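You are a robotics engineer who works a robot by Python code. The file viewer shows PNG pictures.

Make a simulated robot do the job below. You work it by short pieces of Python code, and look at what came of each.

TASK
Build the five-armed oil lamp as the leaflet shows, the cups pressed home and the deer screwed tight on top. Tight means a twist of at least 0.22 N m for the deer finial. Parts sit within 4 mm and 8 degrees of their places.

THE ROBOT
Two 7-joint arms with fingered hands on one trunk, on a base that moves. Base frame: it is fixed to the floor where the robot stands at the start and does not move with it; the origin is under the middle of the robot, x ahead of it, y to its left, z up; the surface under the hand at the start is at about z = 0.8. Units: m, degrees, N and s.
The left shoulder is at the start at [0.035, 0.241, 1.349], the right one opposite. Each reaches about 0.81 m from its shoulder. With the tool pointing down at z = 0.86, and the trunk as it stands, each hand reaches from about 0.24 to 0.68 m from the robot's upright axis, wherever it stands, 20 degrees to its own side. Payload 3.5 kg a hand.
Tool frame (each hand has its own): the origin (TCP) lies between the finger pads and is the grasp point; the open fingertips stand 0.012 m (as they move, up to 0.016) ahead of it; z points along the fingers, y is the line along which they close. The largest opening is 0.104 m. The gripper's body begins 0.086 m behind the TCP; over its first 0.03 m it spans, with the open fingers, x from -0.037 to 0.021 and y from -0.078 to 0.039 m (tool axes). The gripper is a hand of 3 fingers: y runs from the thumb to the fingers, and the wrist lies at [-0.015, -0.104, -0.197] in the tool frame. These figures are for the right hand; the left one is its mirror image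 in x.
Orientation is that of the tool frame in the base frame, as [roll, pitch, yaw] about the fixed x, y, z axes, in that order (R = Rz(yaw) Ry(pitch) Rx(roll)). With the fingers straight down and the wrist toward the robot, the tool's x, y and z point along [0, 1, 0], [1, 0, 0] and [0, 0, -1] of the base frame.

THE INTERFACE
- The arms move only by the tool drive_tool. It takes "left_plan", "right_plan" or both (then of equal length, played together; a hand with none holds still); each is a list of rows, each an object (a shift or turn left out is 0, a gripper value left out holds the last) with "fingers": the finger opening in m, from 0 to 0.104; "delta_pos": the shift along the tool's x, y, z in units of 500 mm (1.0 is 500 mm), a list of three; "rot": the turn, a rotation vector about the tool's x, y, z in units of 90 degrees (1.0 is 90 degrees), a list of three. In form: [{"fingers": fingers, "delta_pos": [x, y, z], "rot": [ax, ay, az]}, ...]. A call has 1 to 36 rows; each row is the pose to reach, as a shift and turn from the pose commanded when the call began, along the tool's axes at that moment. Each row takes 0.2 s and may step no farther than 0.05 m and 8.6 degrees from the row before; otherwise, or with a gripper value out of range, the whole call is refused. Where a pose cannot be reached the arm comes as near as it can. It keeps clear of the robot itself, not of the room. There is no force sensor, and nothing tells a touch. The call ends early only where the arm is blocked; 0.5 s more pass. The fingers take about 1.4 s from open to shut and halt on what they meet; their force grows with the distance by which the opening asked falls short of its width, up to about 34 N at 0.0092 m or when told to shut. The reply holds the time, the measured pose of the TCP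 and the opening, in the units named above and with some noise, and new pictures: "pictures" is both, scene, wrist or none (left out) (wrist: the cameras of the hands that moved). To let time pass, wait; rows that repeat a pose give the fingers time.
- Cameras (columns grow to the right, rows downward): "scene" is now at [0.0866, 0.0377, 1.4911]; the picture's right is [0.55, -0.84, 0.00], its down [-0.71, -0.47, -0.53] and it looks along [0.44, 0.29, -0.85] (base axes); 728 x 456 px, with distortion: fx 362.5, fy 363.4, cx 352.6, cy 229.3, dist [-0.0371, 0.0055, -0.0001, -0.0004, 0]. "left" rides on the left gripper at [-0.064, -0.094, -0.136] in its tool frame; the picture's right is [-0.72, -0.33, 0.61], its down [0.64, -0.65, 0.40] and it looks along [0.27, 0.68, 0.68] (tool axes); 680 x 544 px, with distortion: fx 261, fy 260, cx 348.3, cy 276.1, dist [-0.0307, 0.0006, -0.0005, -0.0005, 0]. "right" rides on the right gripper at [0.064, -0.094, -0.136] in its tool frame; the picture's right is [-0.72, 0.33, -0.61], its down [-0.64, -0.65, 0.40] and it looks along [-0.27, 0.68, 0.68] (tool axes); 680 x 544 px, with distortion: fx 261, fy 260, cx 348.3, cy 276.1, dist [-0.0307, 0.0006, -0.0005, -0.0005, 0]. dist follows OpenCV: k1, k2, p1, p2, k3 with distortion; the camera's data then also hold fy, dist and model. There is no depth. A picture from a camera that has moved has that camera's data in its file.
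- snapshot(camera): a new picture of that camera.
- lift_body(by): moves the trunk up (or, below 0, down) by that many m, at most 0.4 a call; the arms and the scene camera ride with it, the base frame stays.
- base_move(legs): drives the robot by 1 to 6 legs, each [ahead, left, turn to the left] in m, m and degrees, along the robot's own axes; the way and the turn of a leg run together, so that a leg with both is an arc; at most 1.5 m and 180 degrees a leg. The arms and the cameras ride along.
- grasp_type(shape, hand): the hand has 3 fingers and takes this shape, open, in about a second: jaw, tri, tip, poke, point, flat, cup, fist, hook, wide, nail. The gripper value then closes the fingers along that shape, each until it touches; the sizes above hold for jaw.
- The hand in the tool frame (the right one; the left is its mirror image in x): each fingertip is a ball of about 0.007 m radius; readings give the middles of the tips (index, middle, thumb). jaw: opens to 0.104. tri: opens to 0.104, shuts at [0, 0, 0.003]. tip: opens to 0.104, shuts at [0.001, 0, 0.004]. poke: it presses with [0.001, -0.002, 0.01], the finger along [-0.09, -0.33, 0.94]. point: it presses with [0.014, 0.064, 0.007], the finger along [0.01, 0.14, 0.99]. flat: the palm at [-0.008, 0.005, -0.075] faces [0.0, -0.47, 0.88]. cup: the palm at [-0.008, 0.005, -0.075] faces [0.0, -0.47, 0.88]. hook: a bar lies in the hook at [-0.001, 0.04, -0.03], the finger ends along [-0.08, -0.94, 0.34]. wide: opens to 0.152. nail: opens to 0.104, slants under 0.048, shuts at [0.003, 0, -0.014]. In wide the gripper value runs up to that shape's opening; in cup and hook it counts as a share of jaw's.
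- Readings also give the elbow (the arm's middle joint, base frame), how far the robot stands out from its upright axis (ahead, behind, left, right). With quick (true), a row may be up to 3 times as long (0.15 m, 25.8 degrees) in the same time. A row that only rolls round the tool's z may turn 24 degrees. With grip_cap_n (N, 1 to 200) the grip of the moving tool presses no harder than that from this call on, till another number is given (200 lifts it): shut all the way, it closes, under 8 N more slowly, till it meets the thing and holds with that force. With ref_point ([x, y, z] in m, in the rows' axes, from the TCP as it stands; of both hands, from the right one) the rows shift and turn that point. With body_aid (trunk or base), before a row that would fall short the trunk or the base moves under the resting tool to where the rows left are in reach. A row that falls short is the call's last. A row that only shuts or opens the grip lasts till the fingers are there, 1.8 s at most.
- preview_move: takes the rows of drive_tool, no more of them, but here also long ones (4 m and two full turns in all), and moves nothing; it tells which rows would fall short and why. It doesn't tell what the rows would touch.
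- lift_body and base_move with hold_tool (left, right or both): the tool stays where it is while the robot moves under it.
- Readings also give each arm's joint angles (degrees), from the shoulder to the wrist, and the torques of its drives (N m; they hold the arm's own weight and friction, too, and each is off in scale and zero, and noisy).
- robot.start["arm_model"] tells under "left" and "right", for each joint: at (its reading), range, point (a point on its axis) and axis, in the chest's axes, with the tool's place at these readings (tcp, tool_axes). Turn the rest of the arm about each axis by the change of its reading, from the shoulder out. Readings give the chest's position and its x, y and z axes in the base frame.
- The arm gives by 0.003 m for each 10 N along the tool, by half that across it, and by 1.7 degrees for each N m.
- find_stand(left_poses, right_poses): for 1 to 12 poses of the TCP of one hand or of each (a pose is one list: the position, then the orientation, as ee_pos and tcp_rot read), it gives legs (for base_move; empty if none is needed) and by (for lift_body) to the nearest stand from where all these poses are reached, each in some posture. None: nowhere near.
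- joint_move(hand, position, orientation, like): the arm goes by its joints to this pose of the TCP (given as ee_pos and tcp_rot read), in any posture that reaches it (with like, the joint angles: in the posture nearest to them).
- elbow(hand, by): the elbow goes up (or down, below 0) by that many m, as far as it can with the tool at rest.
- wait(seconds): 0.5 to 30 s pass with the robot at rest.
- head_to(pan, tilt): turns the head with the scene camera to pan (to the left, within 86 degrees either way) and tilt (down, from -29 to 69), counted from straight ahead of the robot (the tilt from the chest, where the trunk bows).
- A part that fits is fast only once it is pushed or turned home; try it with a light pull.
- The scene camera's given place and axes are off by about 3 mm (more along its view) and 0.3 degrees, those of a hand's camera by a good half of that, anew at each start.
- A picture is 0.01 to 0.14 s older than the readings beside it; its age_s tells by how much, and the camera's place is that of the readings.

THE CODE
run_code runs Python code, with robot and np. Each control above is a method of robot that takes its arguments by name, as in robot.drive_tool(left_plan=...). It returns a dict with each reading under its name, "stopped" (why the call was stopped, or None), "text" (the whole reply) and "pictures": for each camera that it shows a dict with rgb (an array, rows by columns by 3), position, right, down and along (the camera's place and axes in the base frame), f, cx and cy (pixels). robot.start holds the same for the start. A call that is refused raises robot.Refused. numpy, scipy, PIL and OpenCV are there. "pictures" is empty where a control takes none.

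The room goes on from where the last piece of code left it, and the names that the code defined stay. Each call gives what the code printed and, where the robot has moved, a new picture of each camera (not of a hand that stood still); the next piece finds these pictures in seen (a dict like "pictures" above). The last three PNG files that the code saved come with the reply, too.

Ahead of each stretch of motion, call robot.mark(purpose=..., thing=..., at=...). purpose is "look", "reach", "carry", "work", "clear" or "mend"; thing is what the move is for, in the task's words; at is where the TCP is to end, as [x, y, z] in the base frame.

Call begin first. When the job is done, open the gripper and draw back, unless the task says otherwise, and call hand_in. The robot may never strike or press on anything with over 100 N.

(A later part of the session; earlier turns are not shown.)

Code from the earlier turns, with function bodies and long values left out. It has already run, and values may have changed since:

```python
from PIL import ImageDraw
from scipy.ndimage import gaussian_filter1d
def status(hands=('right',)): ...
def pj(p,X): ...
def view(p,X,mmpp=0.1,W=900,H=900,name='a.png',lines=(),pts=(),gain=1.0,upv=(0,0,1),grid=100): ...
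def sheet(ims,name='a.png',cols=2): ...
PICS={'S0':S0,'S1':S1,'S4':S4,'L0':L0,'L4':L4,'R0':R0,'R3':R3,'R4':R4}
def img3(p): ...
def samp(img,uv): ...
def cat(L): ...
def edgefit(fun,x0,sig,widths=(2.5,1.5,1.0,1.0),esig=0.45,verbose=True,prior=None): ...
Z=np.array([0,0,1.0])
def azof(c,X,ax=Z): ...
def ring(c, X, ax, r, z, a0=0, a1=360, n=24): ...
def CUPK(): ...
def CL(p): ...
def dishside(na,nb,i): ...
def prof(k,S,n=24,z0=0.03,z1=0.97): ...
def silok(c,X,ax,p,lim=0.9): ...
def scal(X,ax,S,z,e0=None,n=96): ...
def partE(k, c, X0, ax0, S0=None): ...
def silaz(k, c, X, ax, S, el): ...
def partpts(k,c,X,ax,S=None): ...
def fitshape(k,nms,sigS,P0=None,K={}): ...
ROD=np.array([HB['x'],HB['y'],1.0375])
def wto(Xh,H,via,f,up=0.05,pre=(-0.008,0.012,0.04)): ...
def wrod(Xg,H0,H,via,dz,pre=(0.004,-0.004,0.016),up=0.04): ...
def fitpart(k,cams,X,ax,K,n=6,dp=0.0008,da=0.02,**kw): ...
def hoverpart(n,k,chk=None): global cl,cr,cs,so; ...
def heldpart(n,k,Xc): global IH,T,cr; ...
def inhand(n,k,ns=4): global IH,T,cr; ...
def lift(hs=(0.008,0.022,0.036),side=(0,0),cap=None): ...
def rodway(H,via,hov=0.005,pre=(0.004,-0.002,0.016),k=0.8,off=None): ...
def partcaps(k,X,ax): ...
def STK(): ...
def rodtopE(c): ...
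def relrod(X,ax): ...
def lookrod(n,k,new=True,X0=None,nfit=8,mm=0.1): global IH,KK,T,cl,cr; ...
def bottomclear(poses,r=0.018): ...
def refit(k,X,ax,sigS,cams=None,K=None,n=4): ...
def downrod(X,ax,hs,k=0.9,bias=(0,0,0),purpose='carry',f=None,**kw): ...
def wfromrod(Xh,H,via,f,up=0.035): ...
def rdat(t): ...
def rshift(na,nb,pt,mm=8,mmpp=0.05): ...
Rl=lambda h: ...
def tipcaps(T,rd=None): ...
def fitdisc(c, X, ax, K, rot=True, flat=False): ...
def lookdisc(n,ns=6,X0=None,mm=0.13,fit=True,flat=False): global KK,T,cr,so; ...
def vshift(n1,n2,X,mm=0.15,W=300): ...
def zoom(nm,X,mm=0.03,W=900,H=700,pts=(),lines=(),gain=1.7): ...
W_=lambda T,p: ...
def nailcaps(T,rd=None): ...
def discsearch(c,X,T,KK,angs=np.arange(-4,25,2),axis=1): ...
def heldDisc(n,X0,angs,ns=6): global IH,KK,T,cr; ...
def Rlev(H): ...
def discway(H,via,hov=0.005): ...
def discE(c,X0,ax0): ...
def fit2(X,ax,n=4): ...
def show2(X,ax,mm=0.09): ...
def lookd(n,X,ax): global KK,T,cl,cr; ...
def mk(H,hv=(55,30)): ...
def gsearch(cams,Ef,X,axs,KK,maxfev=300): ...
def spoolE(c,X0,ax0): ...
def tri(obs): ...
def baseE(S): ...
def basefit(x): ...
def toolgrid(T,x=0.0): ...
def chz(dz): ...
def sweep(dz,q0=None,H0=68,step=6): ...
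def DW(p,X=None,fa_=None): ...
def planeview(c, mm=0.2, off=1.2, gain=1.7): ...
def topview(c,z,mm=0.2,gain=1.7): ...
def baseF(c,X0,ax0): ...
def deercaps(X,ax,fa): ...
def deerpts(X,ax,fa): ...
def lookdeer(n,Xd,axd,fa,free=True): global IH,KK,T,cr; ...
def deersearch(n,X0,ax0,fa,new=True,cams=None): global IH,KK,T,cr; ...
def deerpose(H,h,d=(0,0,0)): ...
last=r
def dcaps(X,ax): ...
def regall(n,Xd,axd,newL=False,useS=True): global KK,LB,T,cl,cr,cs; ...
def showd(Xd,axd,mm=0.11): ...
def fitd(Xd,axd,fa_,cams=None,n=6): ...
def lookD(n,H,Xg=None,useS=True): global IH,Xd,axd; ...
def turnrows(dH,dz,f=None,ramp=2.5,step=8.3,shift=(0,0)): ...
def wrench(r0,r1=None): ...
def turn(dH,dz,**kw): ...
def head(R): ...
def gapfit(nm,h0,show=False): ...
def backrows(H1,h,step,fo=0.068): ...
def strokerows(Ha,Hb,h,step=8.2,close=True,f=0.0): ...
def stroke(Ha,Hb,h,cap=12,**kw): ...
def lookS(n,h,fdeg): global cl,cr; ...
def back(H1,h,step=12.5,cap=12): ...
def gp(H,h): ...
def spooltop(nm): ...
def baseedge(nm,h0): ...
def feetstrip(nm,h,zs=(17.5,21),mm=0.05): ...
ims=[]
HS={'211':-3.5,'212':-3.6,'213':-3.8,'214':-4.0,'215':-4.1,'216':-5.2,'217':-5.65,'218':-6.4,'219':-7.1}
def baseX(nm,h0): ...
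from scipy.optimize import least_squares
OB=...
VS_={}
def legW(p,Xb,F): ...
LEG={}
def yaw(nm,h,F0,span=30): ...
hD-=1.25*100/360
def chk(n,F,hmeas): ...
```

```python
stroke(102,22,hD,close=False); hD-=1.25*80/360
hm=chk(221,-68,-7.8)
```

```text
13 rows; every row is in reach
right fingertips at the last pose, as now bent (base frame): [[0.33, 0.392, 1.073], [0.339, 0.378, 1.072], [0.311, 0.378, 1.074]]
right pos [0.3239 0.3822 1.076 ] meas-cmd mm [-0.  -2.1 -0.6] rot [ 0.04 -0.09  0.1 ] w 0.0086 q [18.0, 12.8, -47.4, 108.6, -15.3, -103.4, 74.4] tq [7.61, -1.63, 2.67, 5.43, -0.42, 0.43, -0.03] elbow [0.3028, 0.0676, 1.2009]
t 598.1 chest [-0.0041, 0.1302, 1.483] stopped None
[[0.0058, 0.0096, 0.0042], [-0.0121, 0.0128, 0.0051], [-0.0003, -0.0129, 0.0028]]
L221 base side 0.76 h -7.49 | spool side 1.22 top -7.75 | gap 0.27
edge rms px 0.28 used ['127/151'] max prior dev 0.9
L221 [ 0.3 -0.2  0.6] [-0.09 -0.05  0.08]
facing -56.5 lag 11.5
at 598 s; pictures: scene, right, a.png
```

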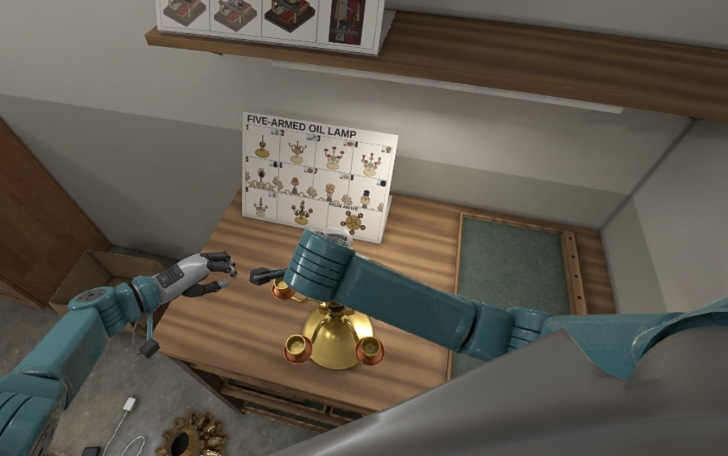

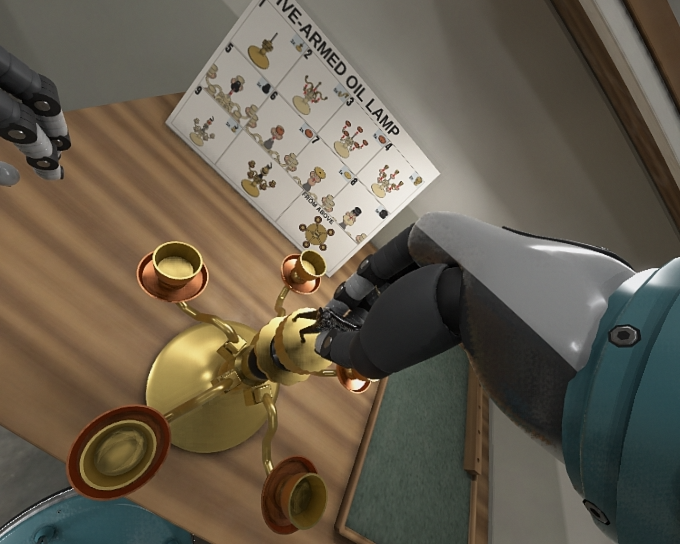

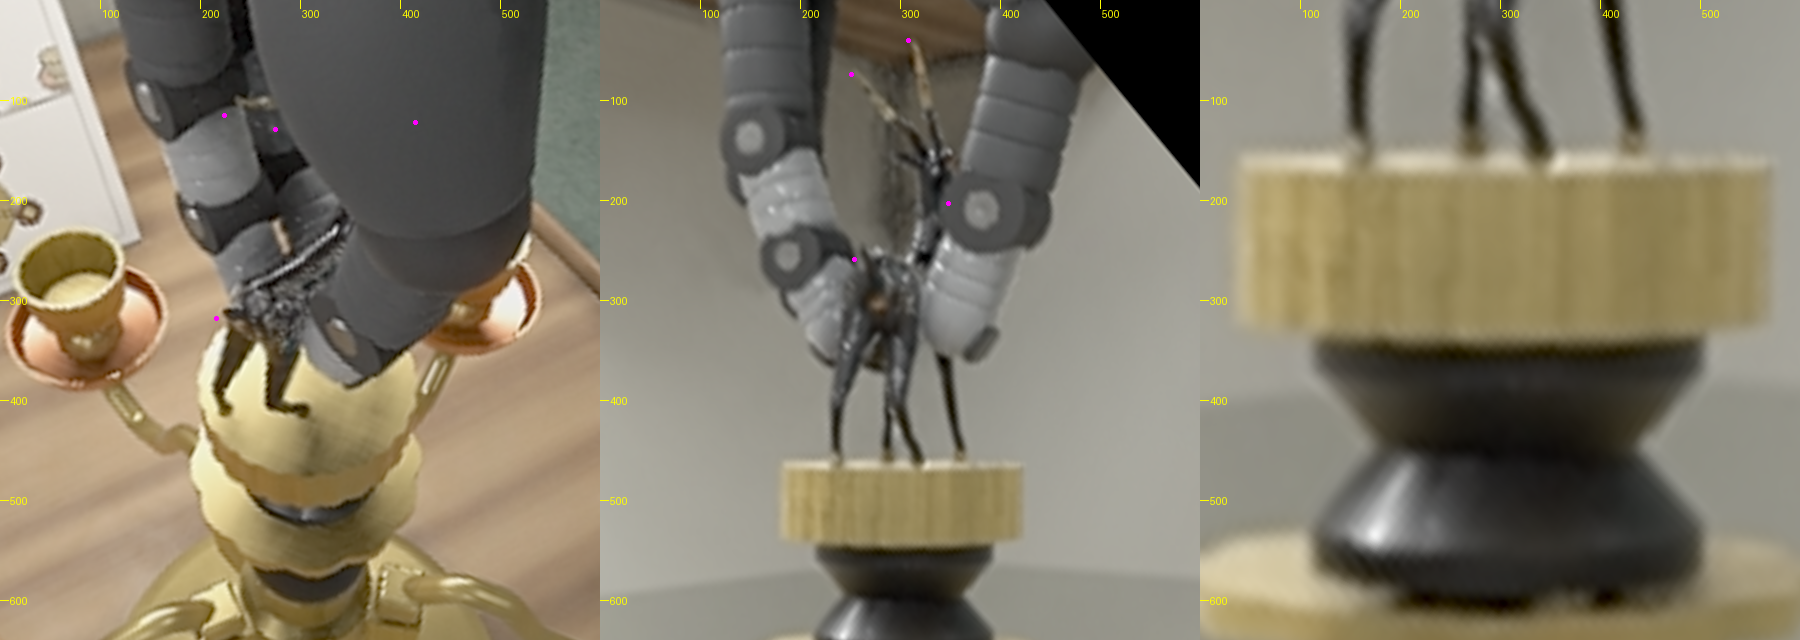

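```python
print(chk(222,-68,-7.9))
status()
```

```text
L222 base side 0.77 h -7.49 | spool side 1.22 top -7.72 | gap 0.23
edge rms px 0.27 used ['126/151'] max prior dev 0.9
L222 [ 0.3 -0.2  0.6] [-0.09 -0.05  0.08]
facing -56.5 lag 11.5
-7.490505008644463
right pos [0.3239 0.3822 1.076 ] meas-cmd mm [-0.  -2.1 -0.6] rot [ 0.04 -0.09  0.1 ] w 0.0086 q [18.0, 12.8, -47.4, 108.6, -15.3, -103.4, 74.4] tq [7.61, -1.63, 2.67, 5.43, -0.42, 0.43, -0.03] elbow [0.3028, 0.0676, 1.2009]
t 598.1 chest [-0.0041, 0.1302, 1.483] stopped None
at 598 s; pictures: a.png
```

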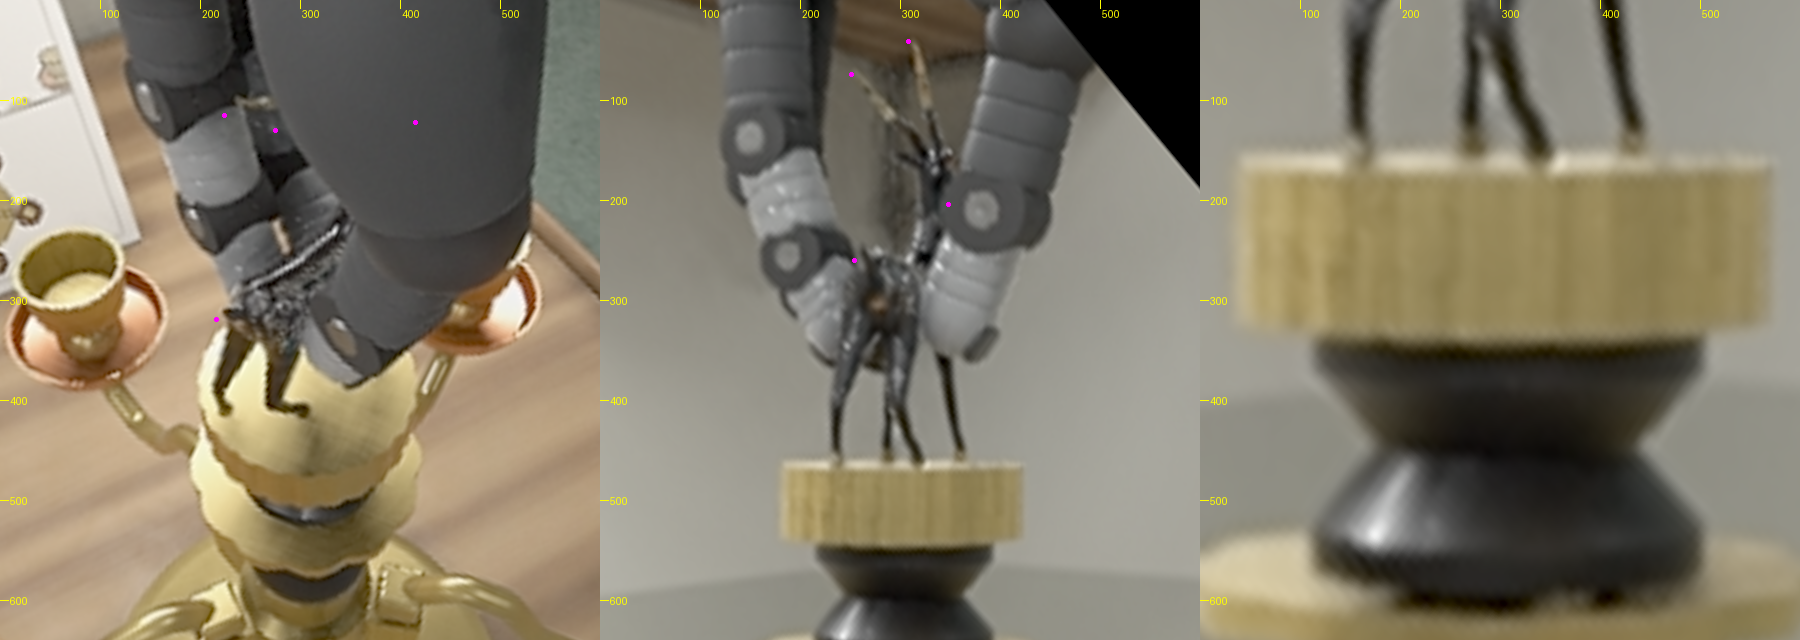

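```python
back(202,hD); r_open=last
stroke(202,142,hD); hD-=1.25*60/360; r142=last
print(wrench(r_open).round(2))
print(chk(223,142+90,-7.7))
```

```text
20 rows; every row is in reach
right fingertips at the last pose, as now bent (base frame): [[0.318, 0.374, 1.073], [0.309, 0.389, 1.072], [0.337, 0.388, 1.074]]
right pos [0.3241 0.3827 1.0782] meas-cmd mm [-1.8 -2.1  1.6] rot [-0.09 -0.04  0.2 ] w 0.0312 q [56.5, 20.5, -69.5, 63.9, 93.6, -94.3, -108.8] tq [13.06, 1.02, 5.39, 2.12, 0.54, 0.07, -0.02] elbow [0.4117, 0.1633, 1.3289]
t 604.1 chest [-0.005, 0.1288, 1.4823] stopped None
12 rows; every row is in reach
right fingertips at the last pose, as now bent (base frame): [[0.304, 0.39, 1.073], [0.313, 0.405, 1.073], [0.343, 0.367, 1.074]]
right pos [0.324  0.3817 1.0767] meas-cmd mm [-1.5 -1.9  0.3] rot [ 0.02 -0.14 -0.  ] w 0.0115 q [43.8, 39.5, -63.3, 93.5, 82.5, -59.1, -49.0] tq [10.4, 3.9, 6.49, 1.84, 0.33, 0.22, -0.1] elbow [0.4474, 0.0528, 1.3085]
t 608.0 chest [-0.0052, 0.1291, 1.4823] stopped None
[[0.0052, 0.0107, 0.0034], [-0.0108, 0.0143, 0.0043], [-0.001, -0.0122, 0.0027]]
[-2.3  11.42 -1.17 -2.44 -0.19  1.  ]
L223 base side 0.22 h -8.02 | spool side 0.67 top -8.14 | gap 0.12
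edge rms px 0.30 used ['130/151'] max prior dev 0.5
L223 [ 0.3 -0.2  0. ] [-0.05 -0.05  0.04]
facing 238.8 lag 6.8
-8.022806204647052
at 608 s; pictures: scene, right, a.png
```

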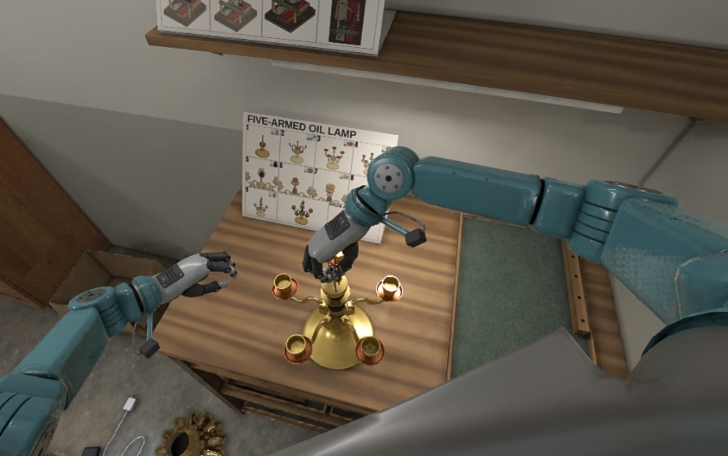

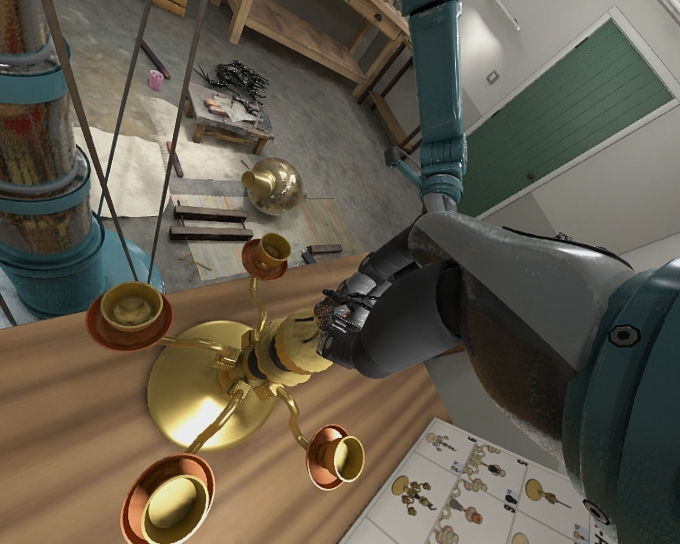

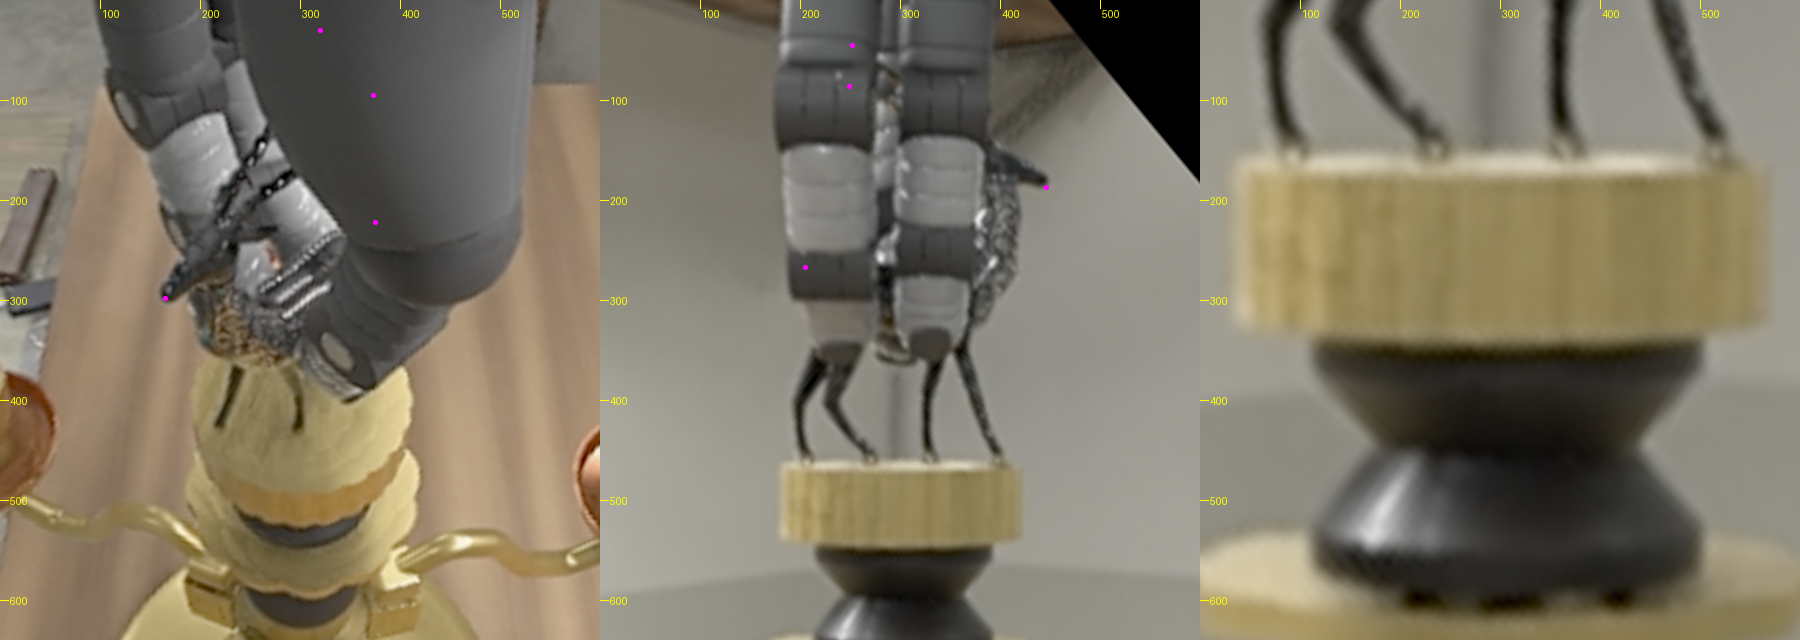

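```python
stroke(142,102,hD,close=False); hD-=1.25*40/360; r102=last
print(chk(224,102+90,-8.0))
```

```text
8 rows; every row is in reach
right fingertips at the last pose, as now bent (base frame): [[0.317, 0.392, 1.073], [0.332, 0.398, 1.073], [0.327, 0.37, 1.074]]
right pos [0.3239 0.3818 1.0765] meas-cmd mm [-0.9 -1.5  0.2] rot [-0.12  0.08 -0.2 ] w 0.0124 q [32.4, 42.2, -58.1, 110.0, 42.9, -54.8, 9.8] tq [8.48, 3.87, 6.49, 3.82, 0.14, 0.39, -0.01] elbow [0.4335, 0.0161, 1.2854]
t 609.9 chest [-0.0027, 0.1298, 1.4823] stopped None
[[0.0052, 0.0107, 0.0034], [-0.0108, 0.0143, 0.0043], [-0.0002, -0.0121, 0.0018]]
L224 base side 0.58 h -8.06 | spool side 1.12 top -8.01 | gap -0.05
edge rms px 0.29 used ['124/151'] max prior dev 0.9
L224 [ 0.2 -0.2  0.4] [-0.07 -0.06  0.09]
facing 191.8 lag -0.2
-8.059258590481617
at 610 s; pictures: scene, right, a.png
```

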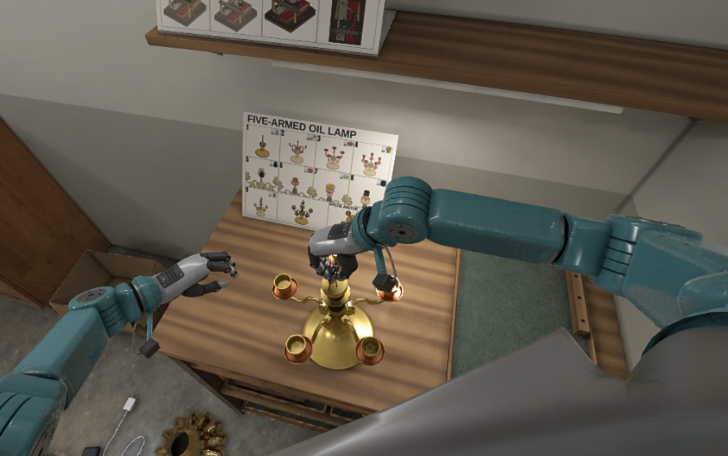

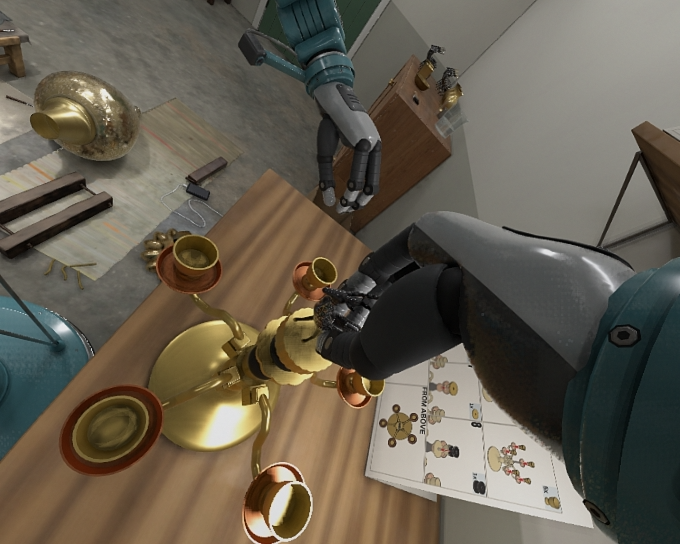

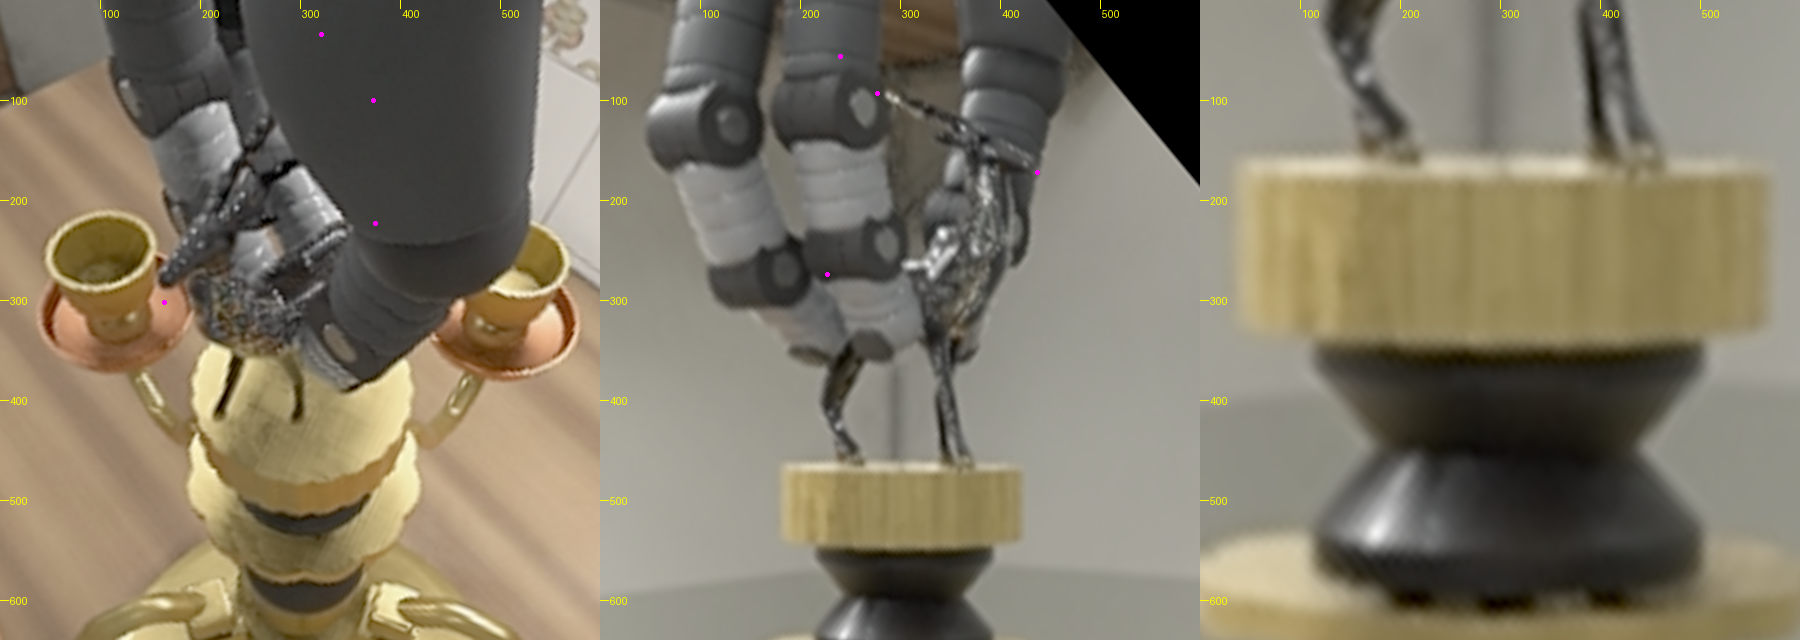

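```python
stroke(102,67,hD,close=False); hD-=1.25*35/360; r67=last
print(chk(225,67+90,-8.1))
```

```text
7 rows; every row is in reach
right fingertips at the last pose, as now bent (base frame): [[0.323, 0.394, 1.073], [0.339, 0.391, 1.073], [0.319, 0.371, 1.075]]
right pos [0.3237 0.3815 1.0765] meas-cmd mm [-0.5 -2.   0.3] rot [ 0.14 -0.17 -0.1 ] w 0.0127 q [22.7, 32.8, -52.5, 116.0, 11.2, -75.0, 47.2] tq [6.51, 1.35, 4.29, 4.19, 0.1, 0.52, -0.02] elbow [0.3889, 0.0176, 1.2439]
t 611.8 chest [-0.0044, 0.1293, 1.4815] stopped None
[[0.0052, 0.0107, 0.0034], [-0.0109, 0.0134, 0.0042], [-0.0002, -0.0121, 0.0018]]
L225 base side 0.32 h -8.21 | spool side 0.82 top -7.98 | gap -0.23
edge rms px 0.30 used ['129/151'] max prior dev 0.8
L225 [ 0.4 -0.4  0.4] [-0.04 -0.05  0.08]
facing 164.0 lag 7.0
-8.20677169124113
at 612 s; pictures: scene, right, a.png
```

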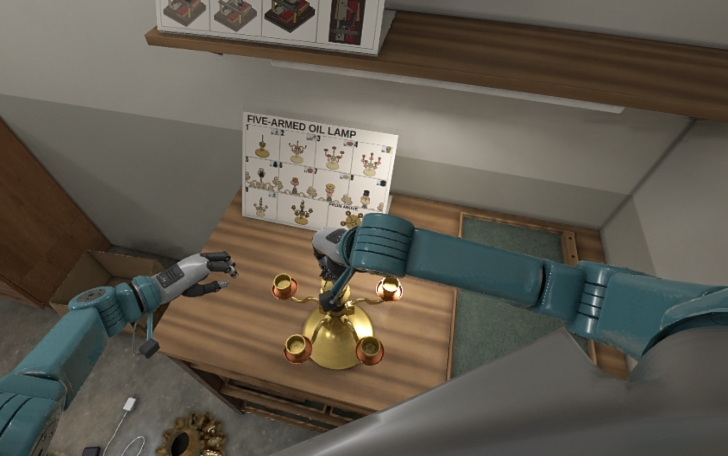

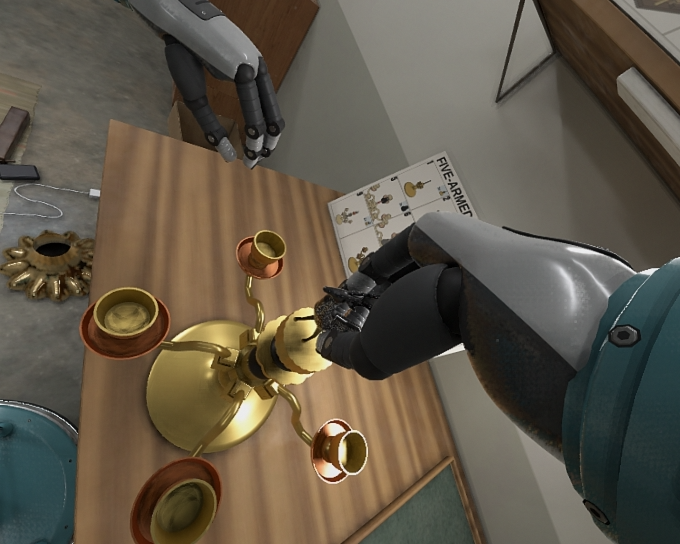

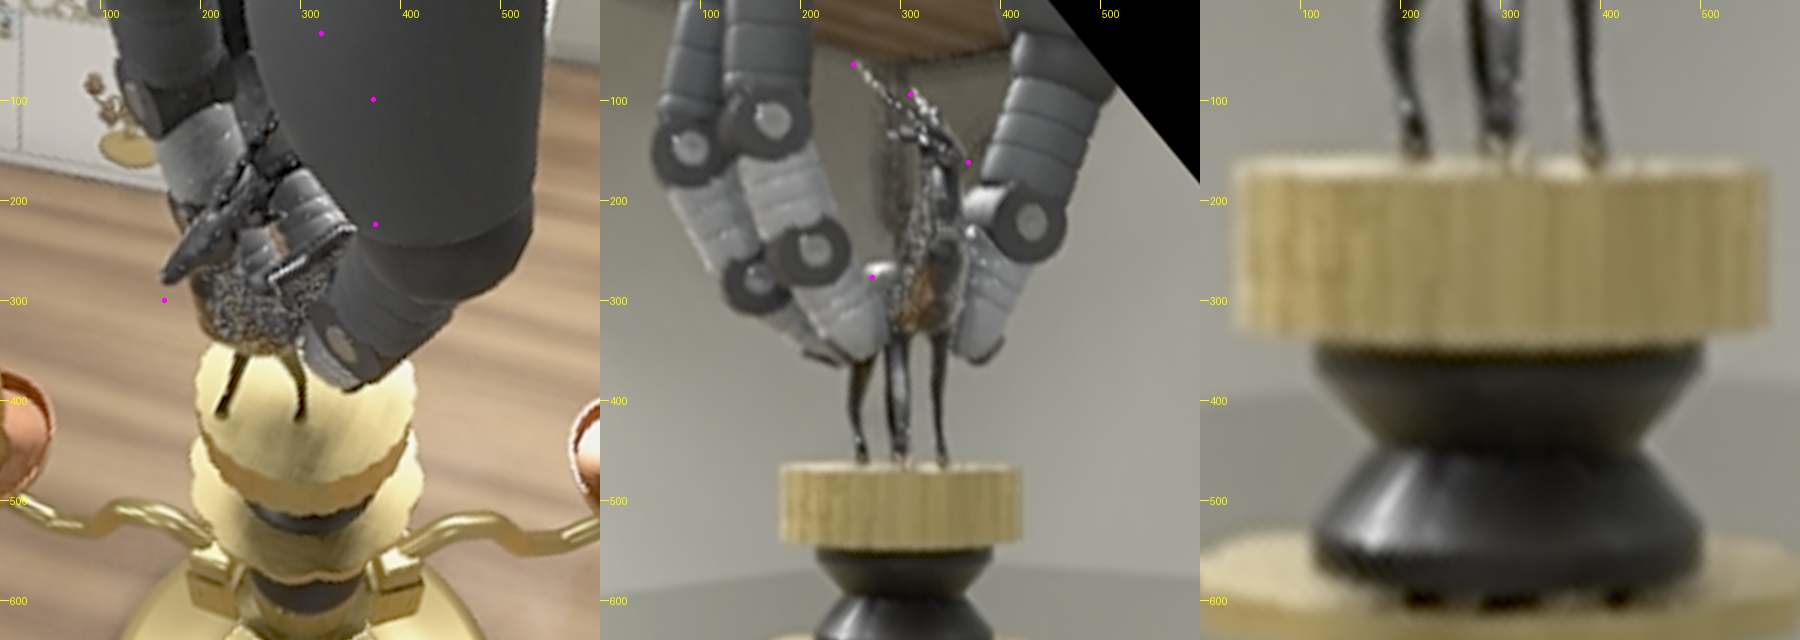

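```python
stroke(67,37,hD,close=False); hD-=1.25*30/360; r37=last
print(chk(226,37+90,-8.3))
```

```text
6 rows; every row is in reach
right fingertips at the last pose, as now bent (base frame): [[0.329, 0.393, 1.073], [0.34, 0.382, 1.073], [0.313, 0.375, 1.075]]
right pos [0.3239 0.3817 1.077 ] meas-cmd mm [-0.1 -2.3  0.9] rot [ 0.28 -0.04 -0.1 ] w 0.0108 q [19.1, 20.3, -49.9, 113.0, -7.1, -94.9, 67.2] tq [6.84, -0.67, 3.31, 4.63, -0.1, 0.26, -0.05] elbow [0.3364, 0.0499, 1.2135]
t 613.4 chest [-0.0041, 0.1296, 1.4815] stopped None
[[0.0065, 0.0109, 0.004], [-0.0102, 0.0137, 0.005], [0.0002, -0.0124, 0.0013]]
L226 base side 0.74 h -8.16 | spool side 1.29 top -7.90 | gap -0.26
edge rms px 0.27 used ['125/151'] max prior dev 1.0
L226 [ 0.3 -0.3  0.7] [-0.07 -0.05  0.1 ]
facing 138.8 lag 11.8
-8.155678554669189
at 613 s; pictures: scene, right, a.png
```

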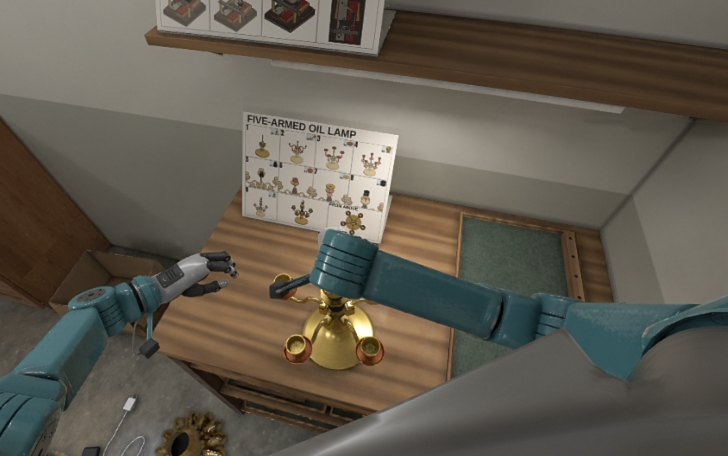

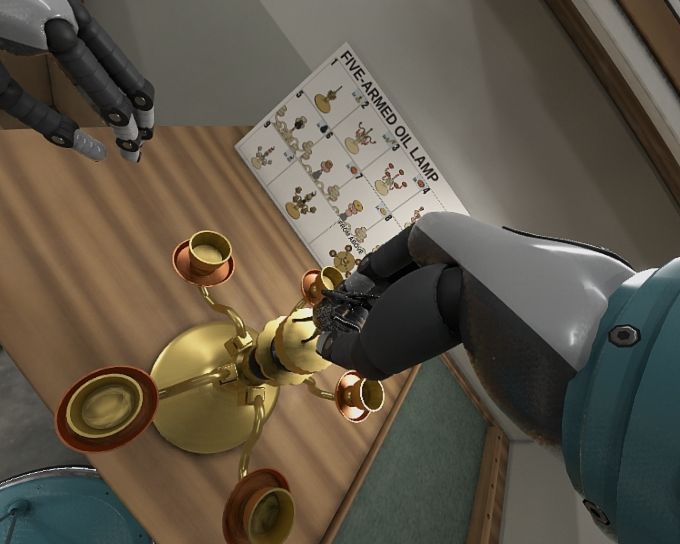

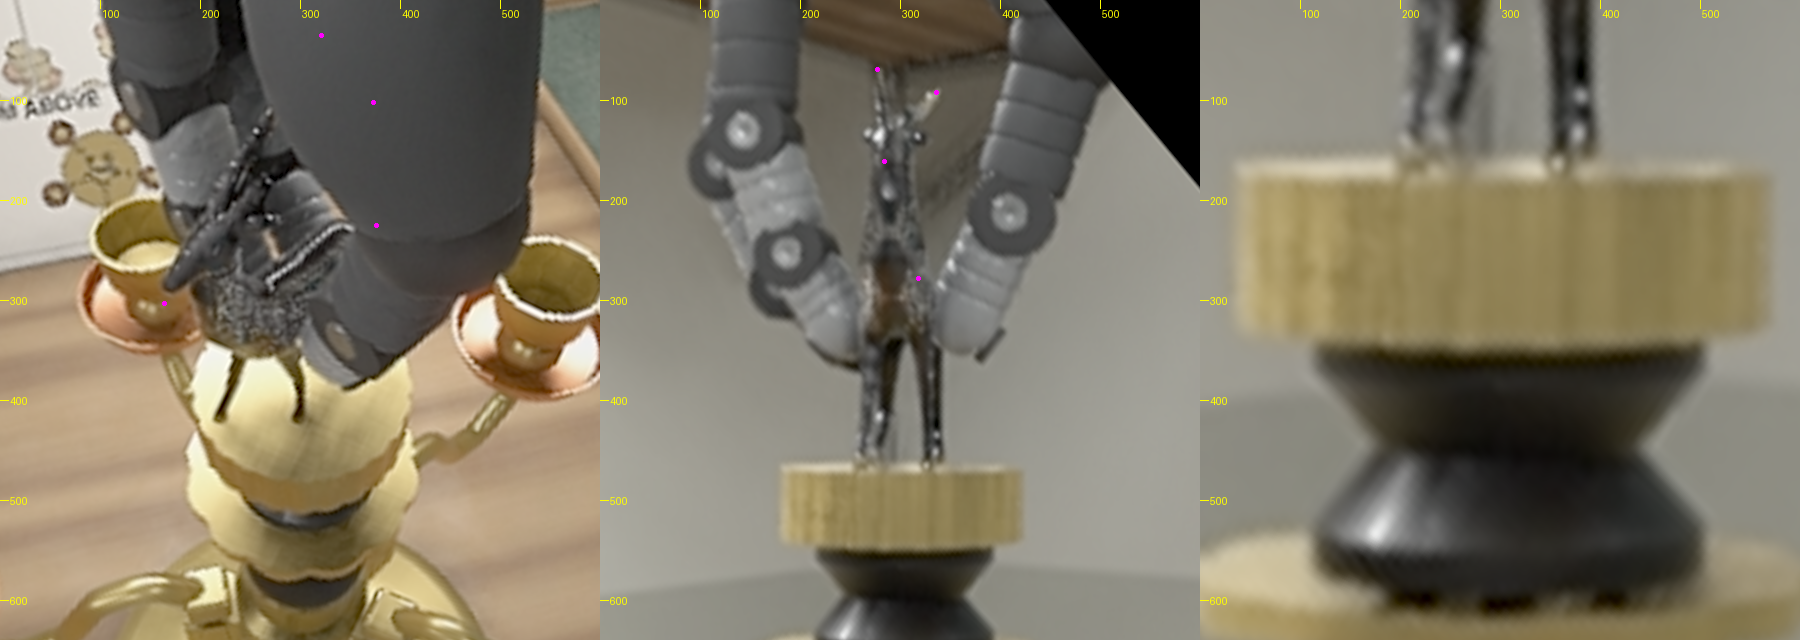

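```python
stroke(37,22,hD,close=False); hD-=1.25*15/360; r22=last
print(chk(227,22+90,-8.3))
```

```text
2 rows; every row is in reach
right fingertips at the last pose, as now bent (base frame): [[0.331, 0.393, 1.072], [0.34, 0.379, 1.071], [0.311, 0.378, 1.074]]
right pos [0.324  0.3816 1.0766] meas-cmd mm [ 0.1 -2.7  0.6] rot [ 0.13 -0.06 -0.1 ] w 0.0117 q [19.4, 14.1, -49.2, 108.6, -13.7, -103.8, 76.5] tq [7.18, -2.06, 2.73, 4.67, -0.21, 0.2, -0.01] elbow [0.3128, 0.0685, 1.2065]
t 614.2 chest [-0.0041, 0.1296, 1.4816] stopped None
[[0.0054, 0.0109, 0.0032], [-0.0106, 0.0129, 0.0038], [0.0002, -0.0124, 0.0013]]
L227 base side 0.83 h -8.21 | spool side 1.41 top -7.98 | gap -0.23
edge rms px 0.29 used ['126/151'] max prior dev 0.9
L227 [ 0.2 -0.3  0.6] [-0.09 -0.06  0.09]
facing 123.0 lag 11.0
-8.208512954980284
at 614 s; pictures: scene, right, a.png
```

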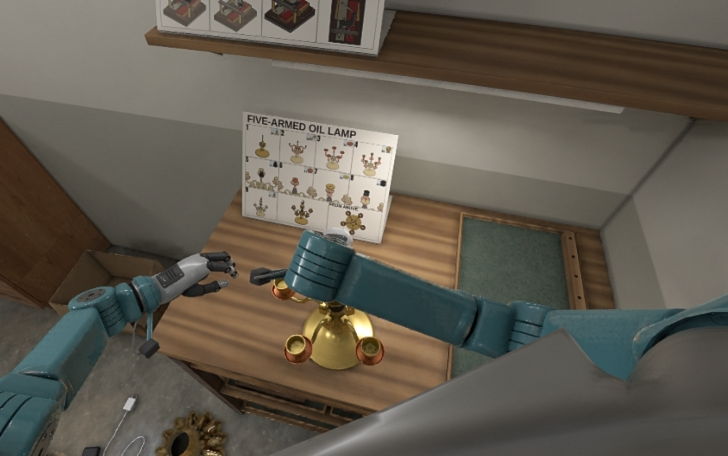

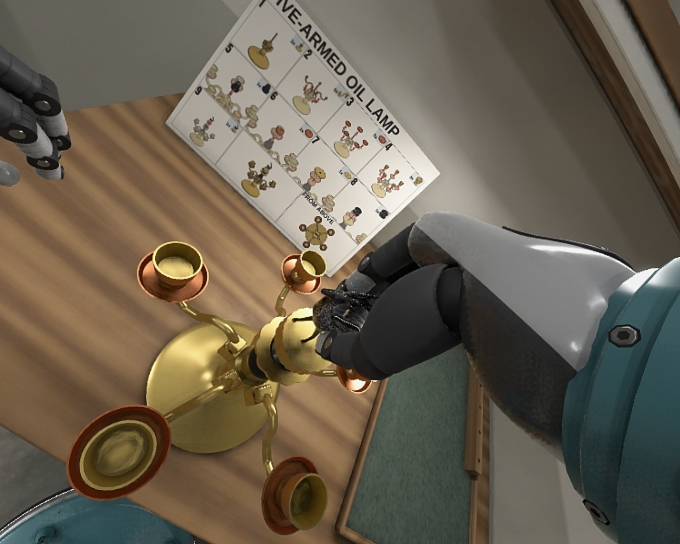

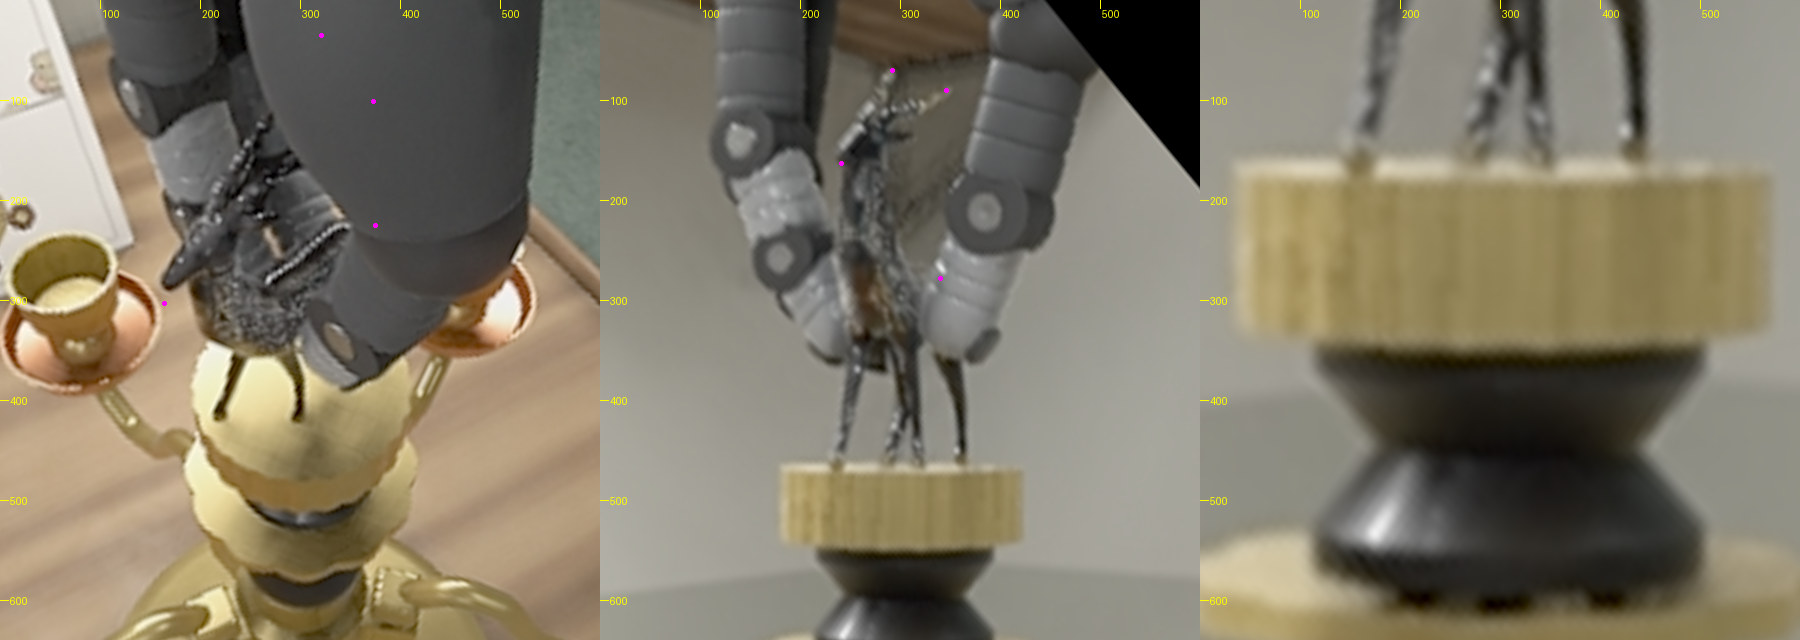

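```python
back(202,hD); r_open=last
stroke(202,172,hD); hD-=1.25*30/360; r172=last
print(chk(228,172-90,-8.4))
```

```text
20 rows; every row is in reach
right fingertips at the last pose, as now bent (base frame): [[0.317, 0.374, 1.073], [0.309, 0.389, 1.072], [0.337, 0.388, 1.074]]
right pos [0.3241 0.3826 1.0774] meas-cmd mm [-1.8 -2.2  1.4] rot [-0.22  0.02 -0.2 ] w 0.0312 q [57.4, 20.7, -71.3, 63.6, 95.1, -93.4, -108.8] tq [12.9, 1.34, 5.54, 2.0, 0.52, 0.09, -0.02] elbow [0.4143, 0.1636, 1.3307]
t 619.9 chest [-0.004, 0.1296, 1.482] stopped None
7 rows; every row is in reach
right fingertips at the last pose, as now bent (base frame): [[0.305, 0.379, 1.073], [0.306, 0.397, 1.072], [0.346, 0.38, 1.074]]
right pos [0.3224 0.3831 1.0763] meas-cmd mm [-3.4 -1.   0.4] rot [0.04 0.3  0.2 ] w 0.0089 q [51.3, 31.0, -67.1, 78.0, 94.8, -76.3, -82.2] tq [12.28, 3.79, 6.82, 1.09, 0.15, 0.12, -0.01] elbow [0.4383, 0.106, 1.3181]
t 622.3 chest [-0.0044, 0.1297, 1.482] stopped None
[[0.0055, 0.0092, 0.0044], [-0.0104, 0.0136, 0.0036], [-0.0009, -0.0131, 0.0024]]
L228 base side -0.22 h -8.63 | spool side 0.66 top -8.29 | gap -0.34
edge rms px 0.33 used ['131/151'] max prior dev 0.6
L228 [ 0.4 -0.3  0. ] [-0.03 -0.06  0.04]
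facing 98.8 lag 16.8
-8.632982550753718
at 622 s; pictures: scene, right, a.png
```

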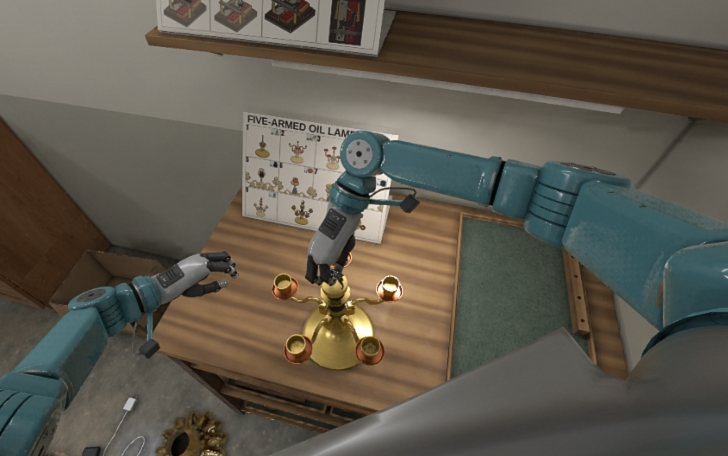

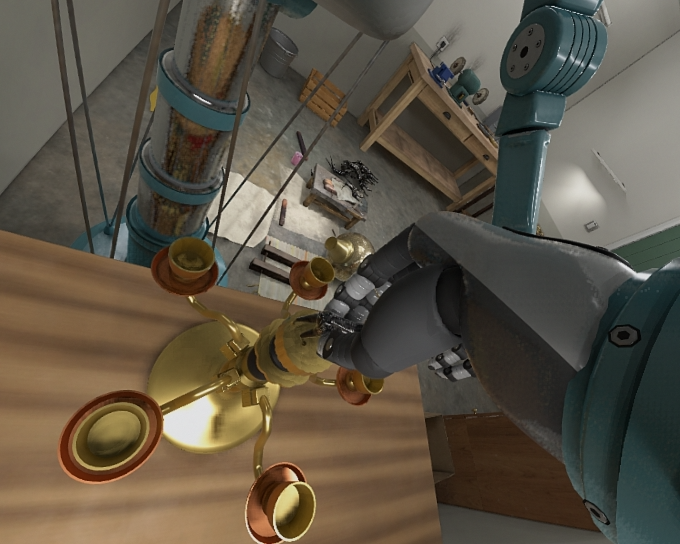

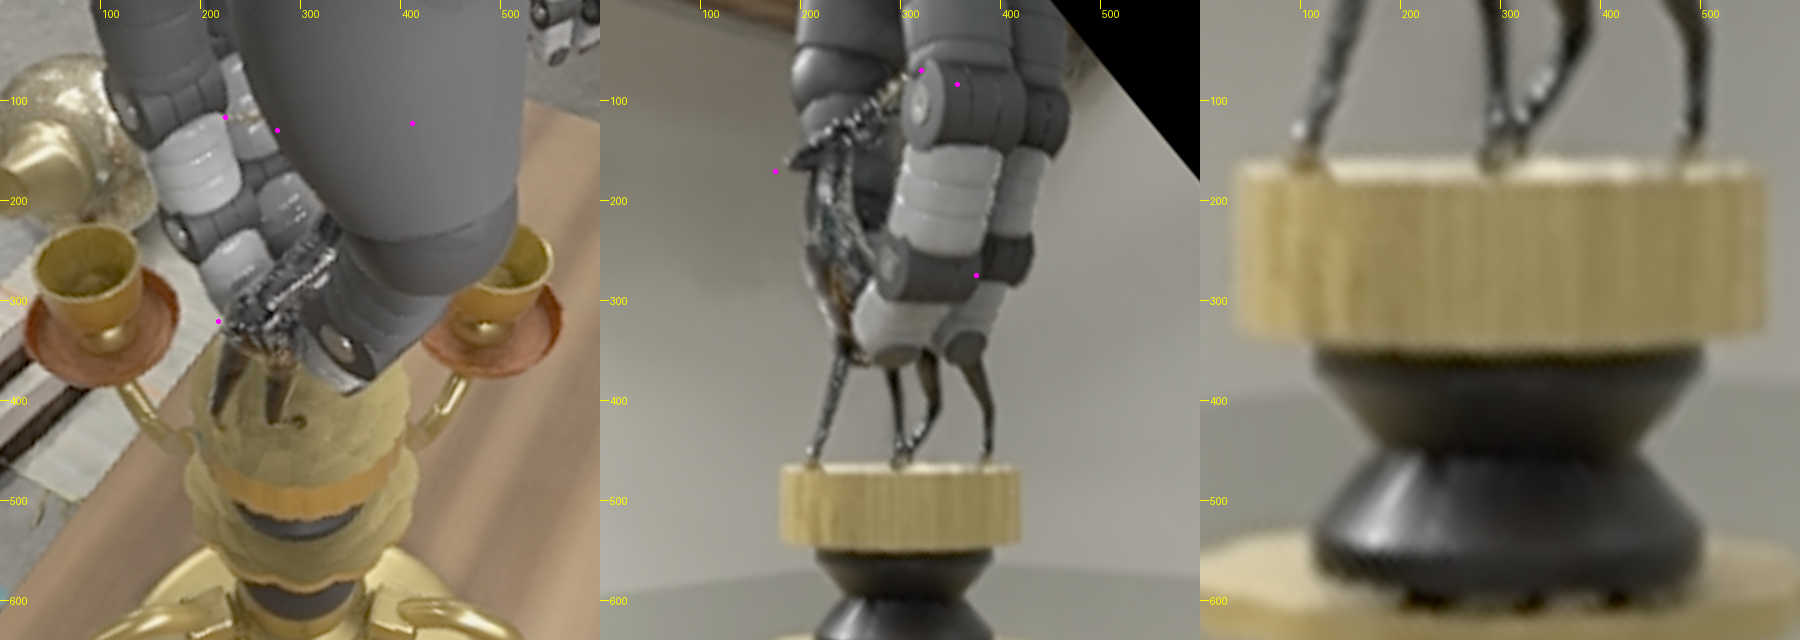

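```python
stroke(172,152,hD,close=False); hD-=1.25*20/360; r152=last
print(chk(229,152-90,-8.5))
```

```text
4 rows; every row is in reach
right fingertips at the last pose, as now bent (base frame): [[0.313, 0.382, 1.072], [0.318, 0.399, 1.072], [0.337, 0.377, 1.073]]
right pos [0.3224 0.3833 1.0763] meas-cmd mm [-3.3 -0.4  0.5] rot [0.09 0.18 0.2 ] w 0.009 q [47.6, 37.5, -66.4, 88.4, 89.5, -63.2, -61.5] tq [11.86, 4.91, 7.49, 1.76, 0.09, 0.45, 0.02] elbow [0.4483, 0.072, 1.3173]
t 623.5 chest [-0.0043, 0.1301, 1.4818] stopped None
[[0.0055, 0.0092, 0.0044], [-0.0101, 0.0139, 0.0049], [-0.0009, -0.0131, 0.0024]]
L229 base side -0.11 h -8.55 | spool side 0.81 top -8.21 | gap -0.34
edge rms px 0.30 used ['130/151'] max prior dev 0.6
L229 [ 0.4 -0.3  0.2] [-0.06 -0.05  0.06]
facing 78.8 lag 16.8
-8.547678460713374
at 624 s; pictures: scene, right, a.png
```

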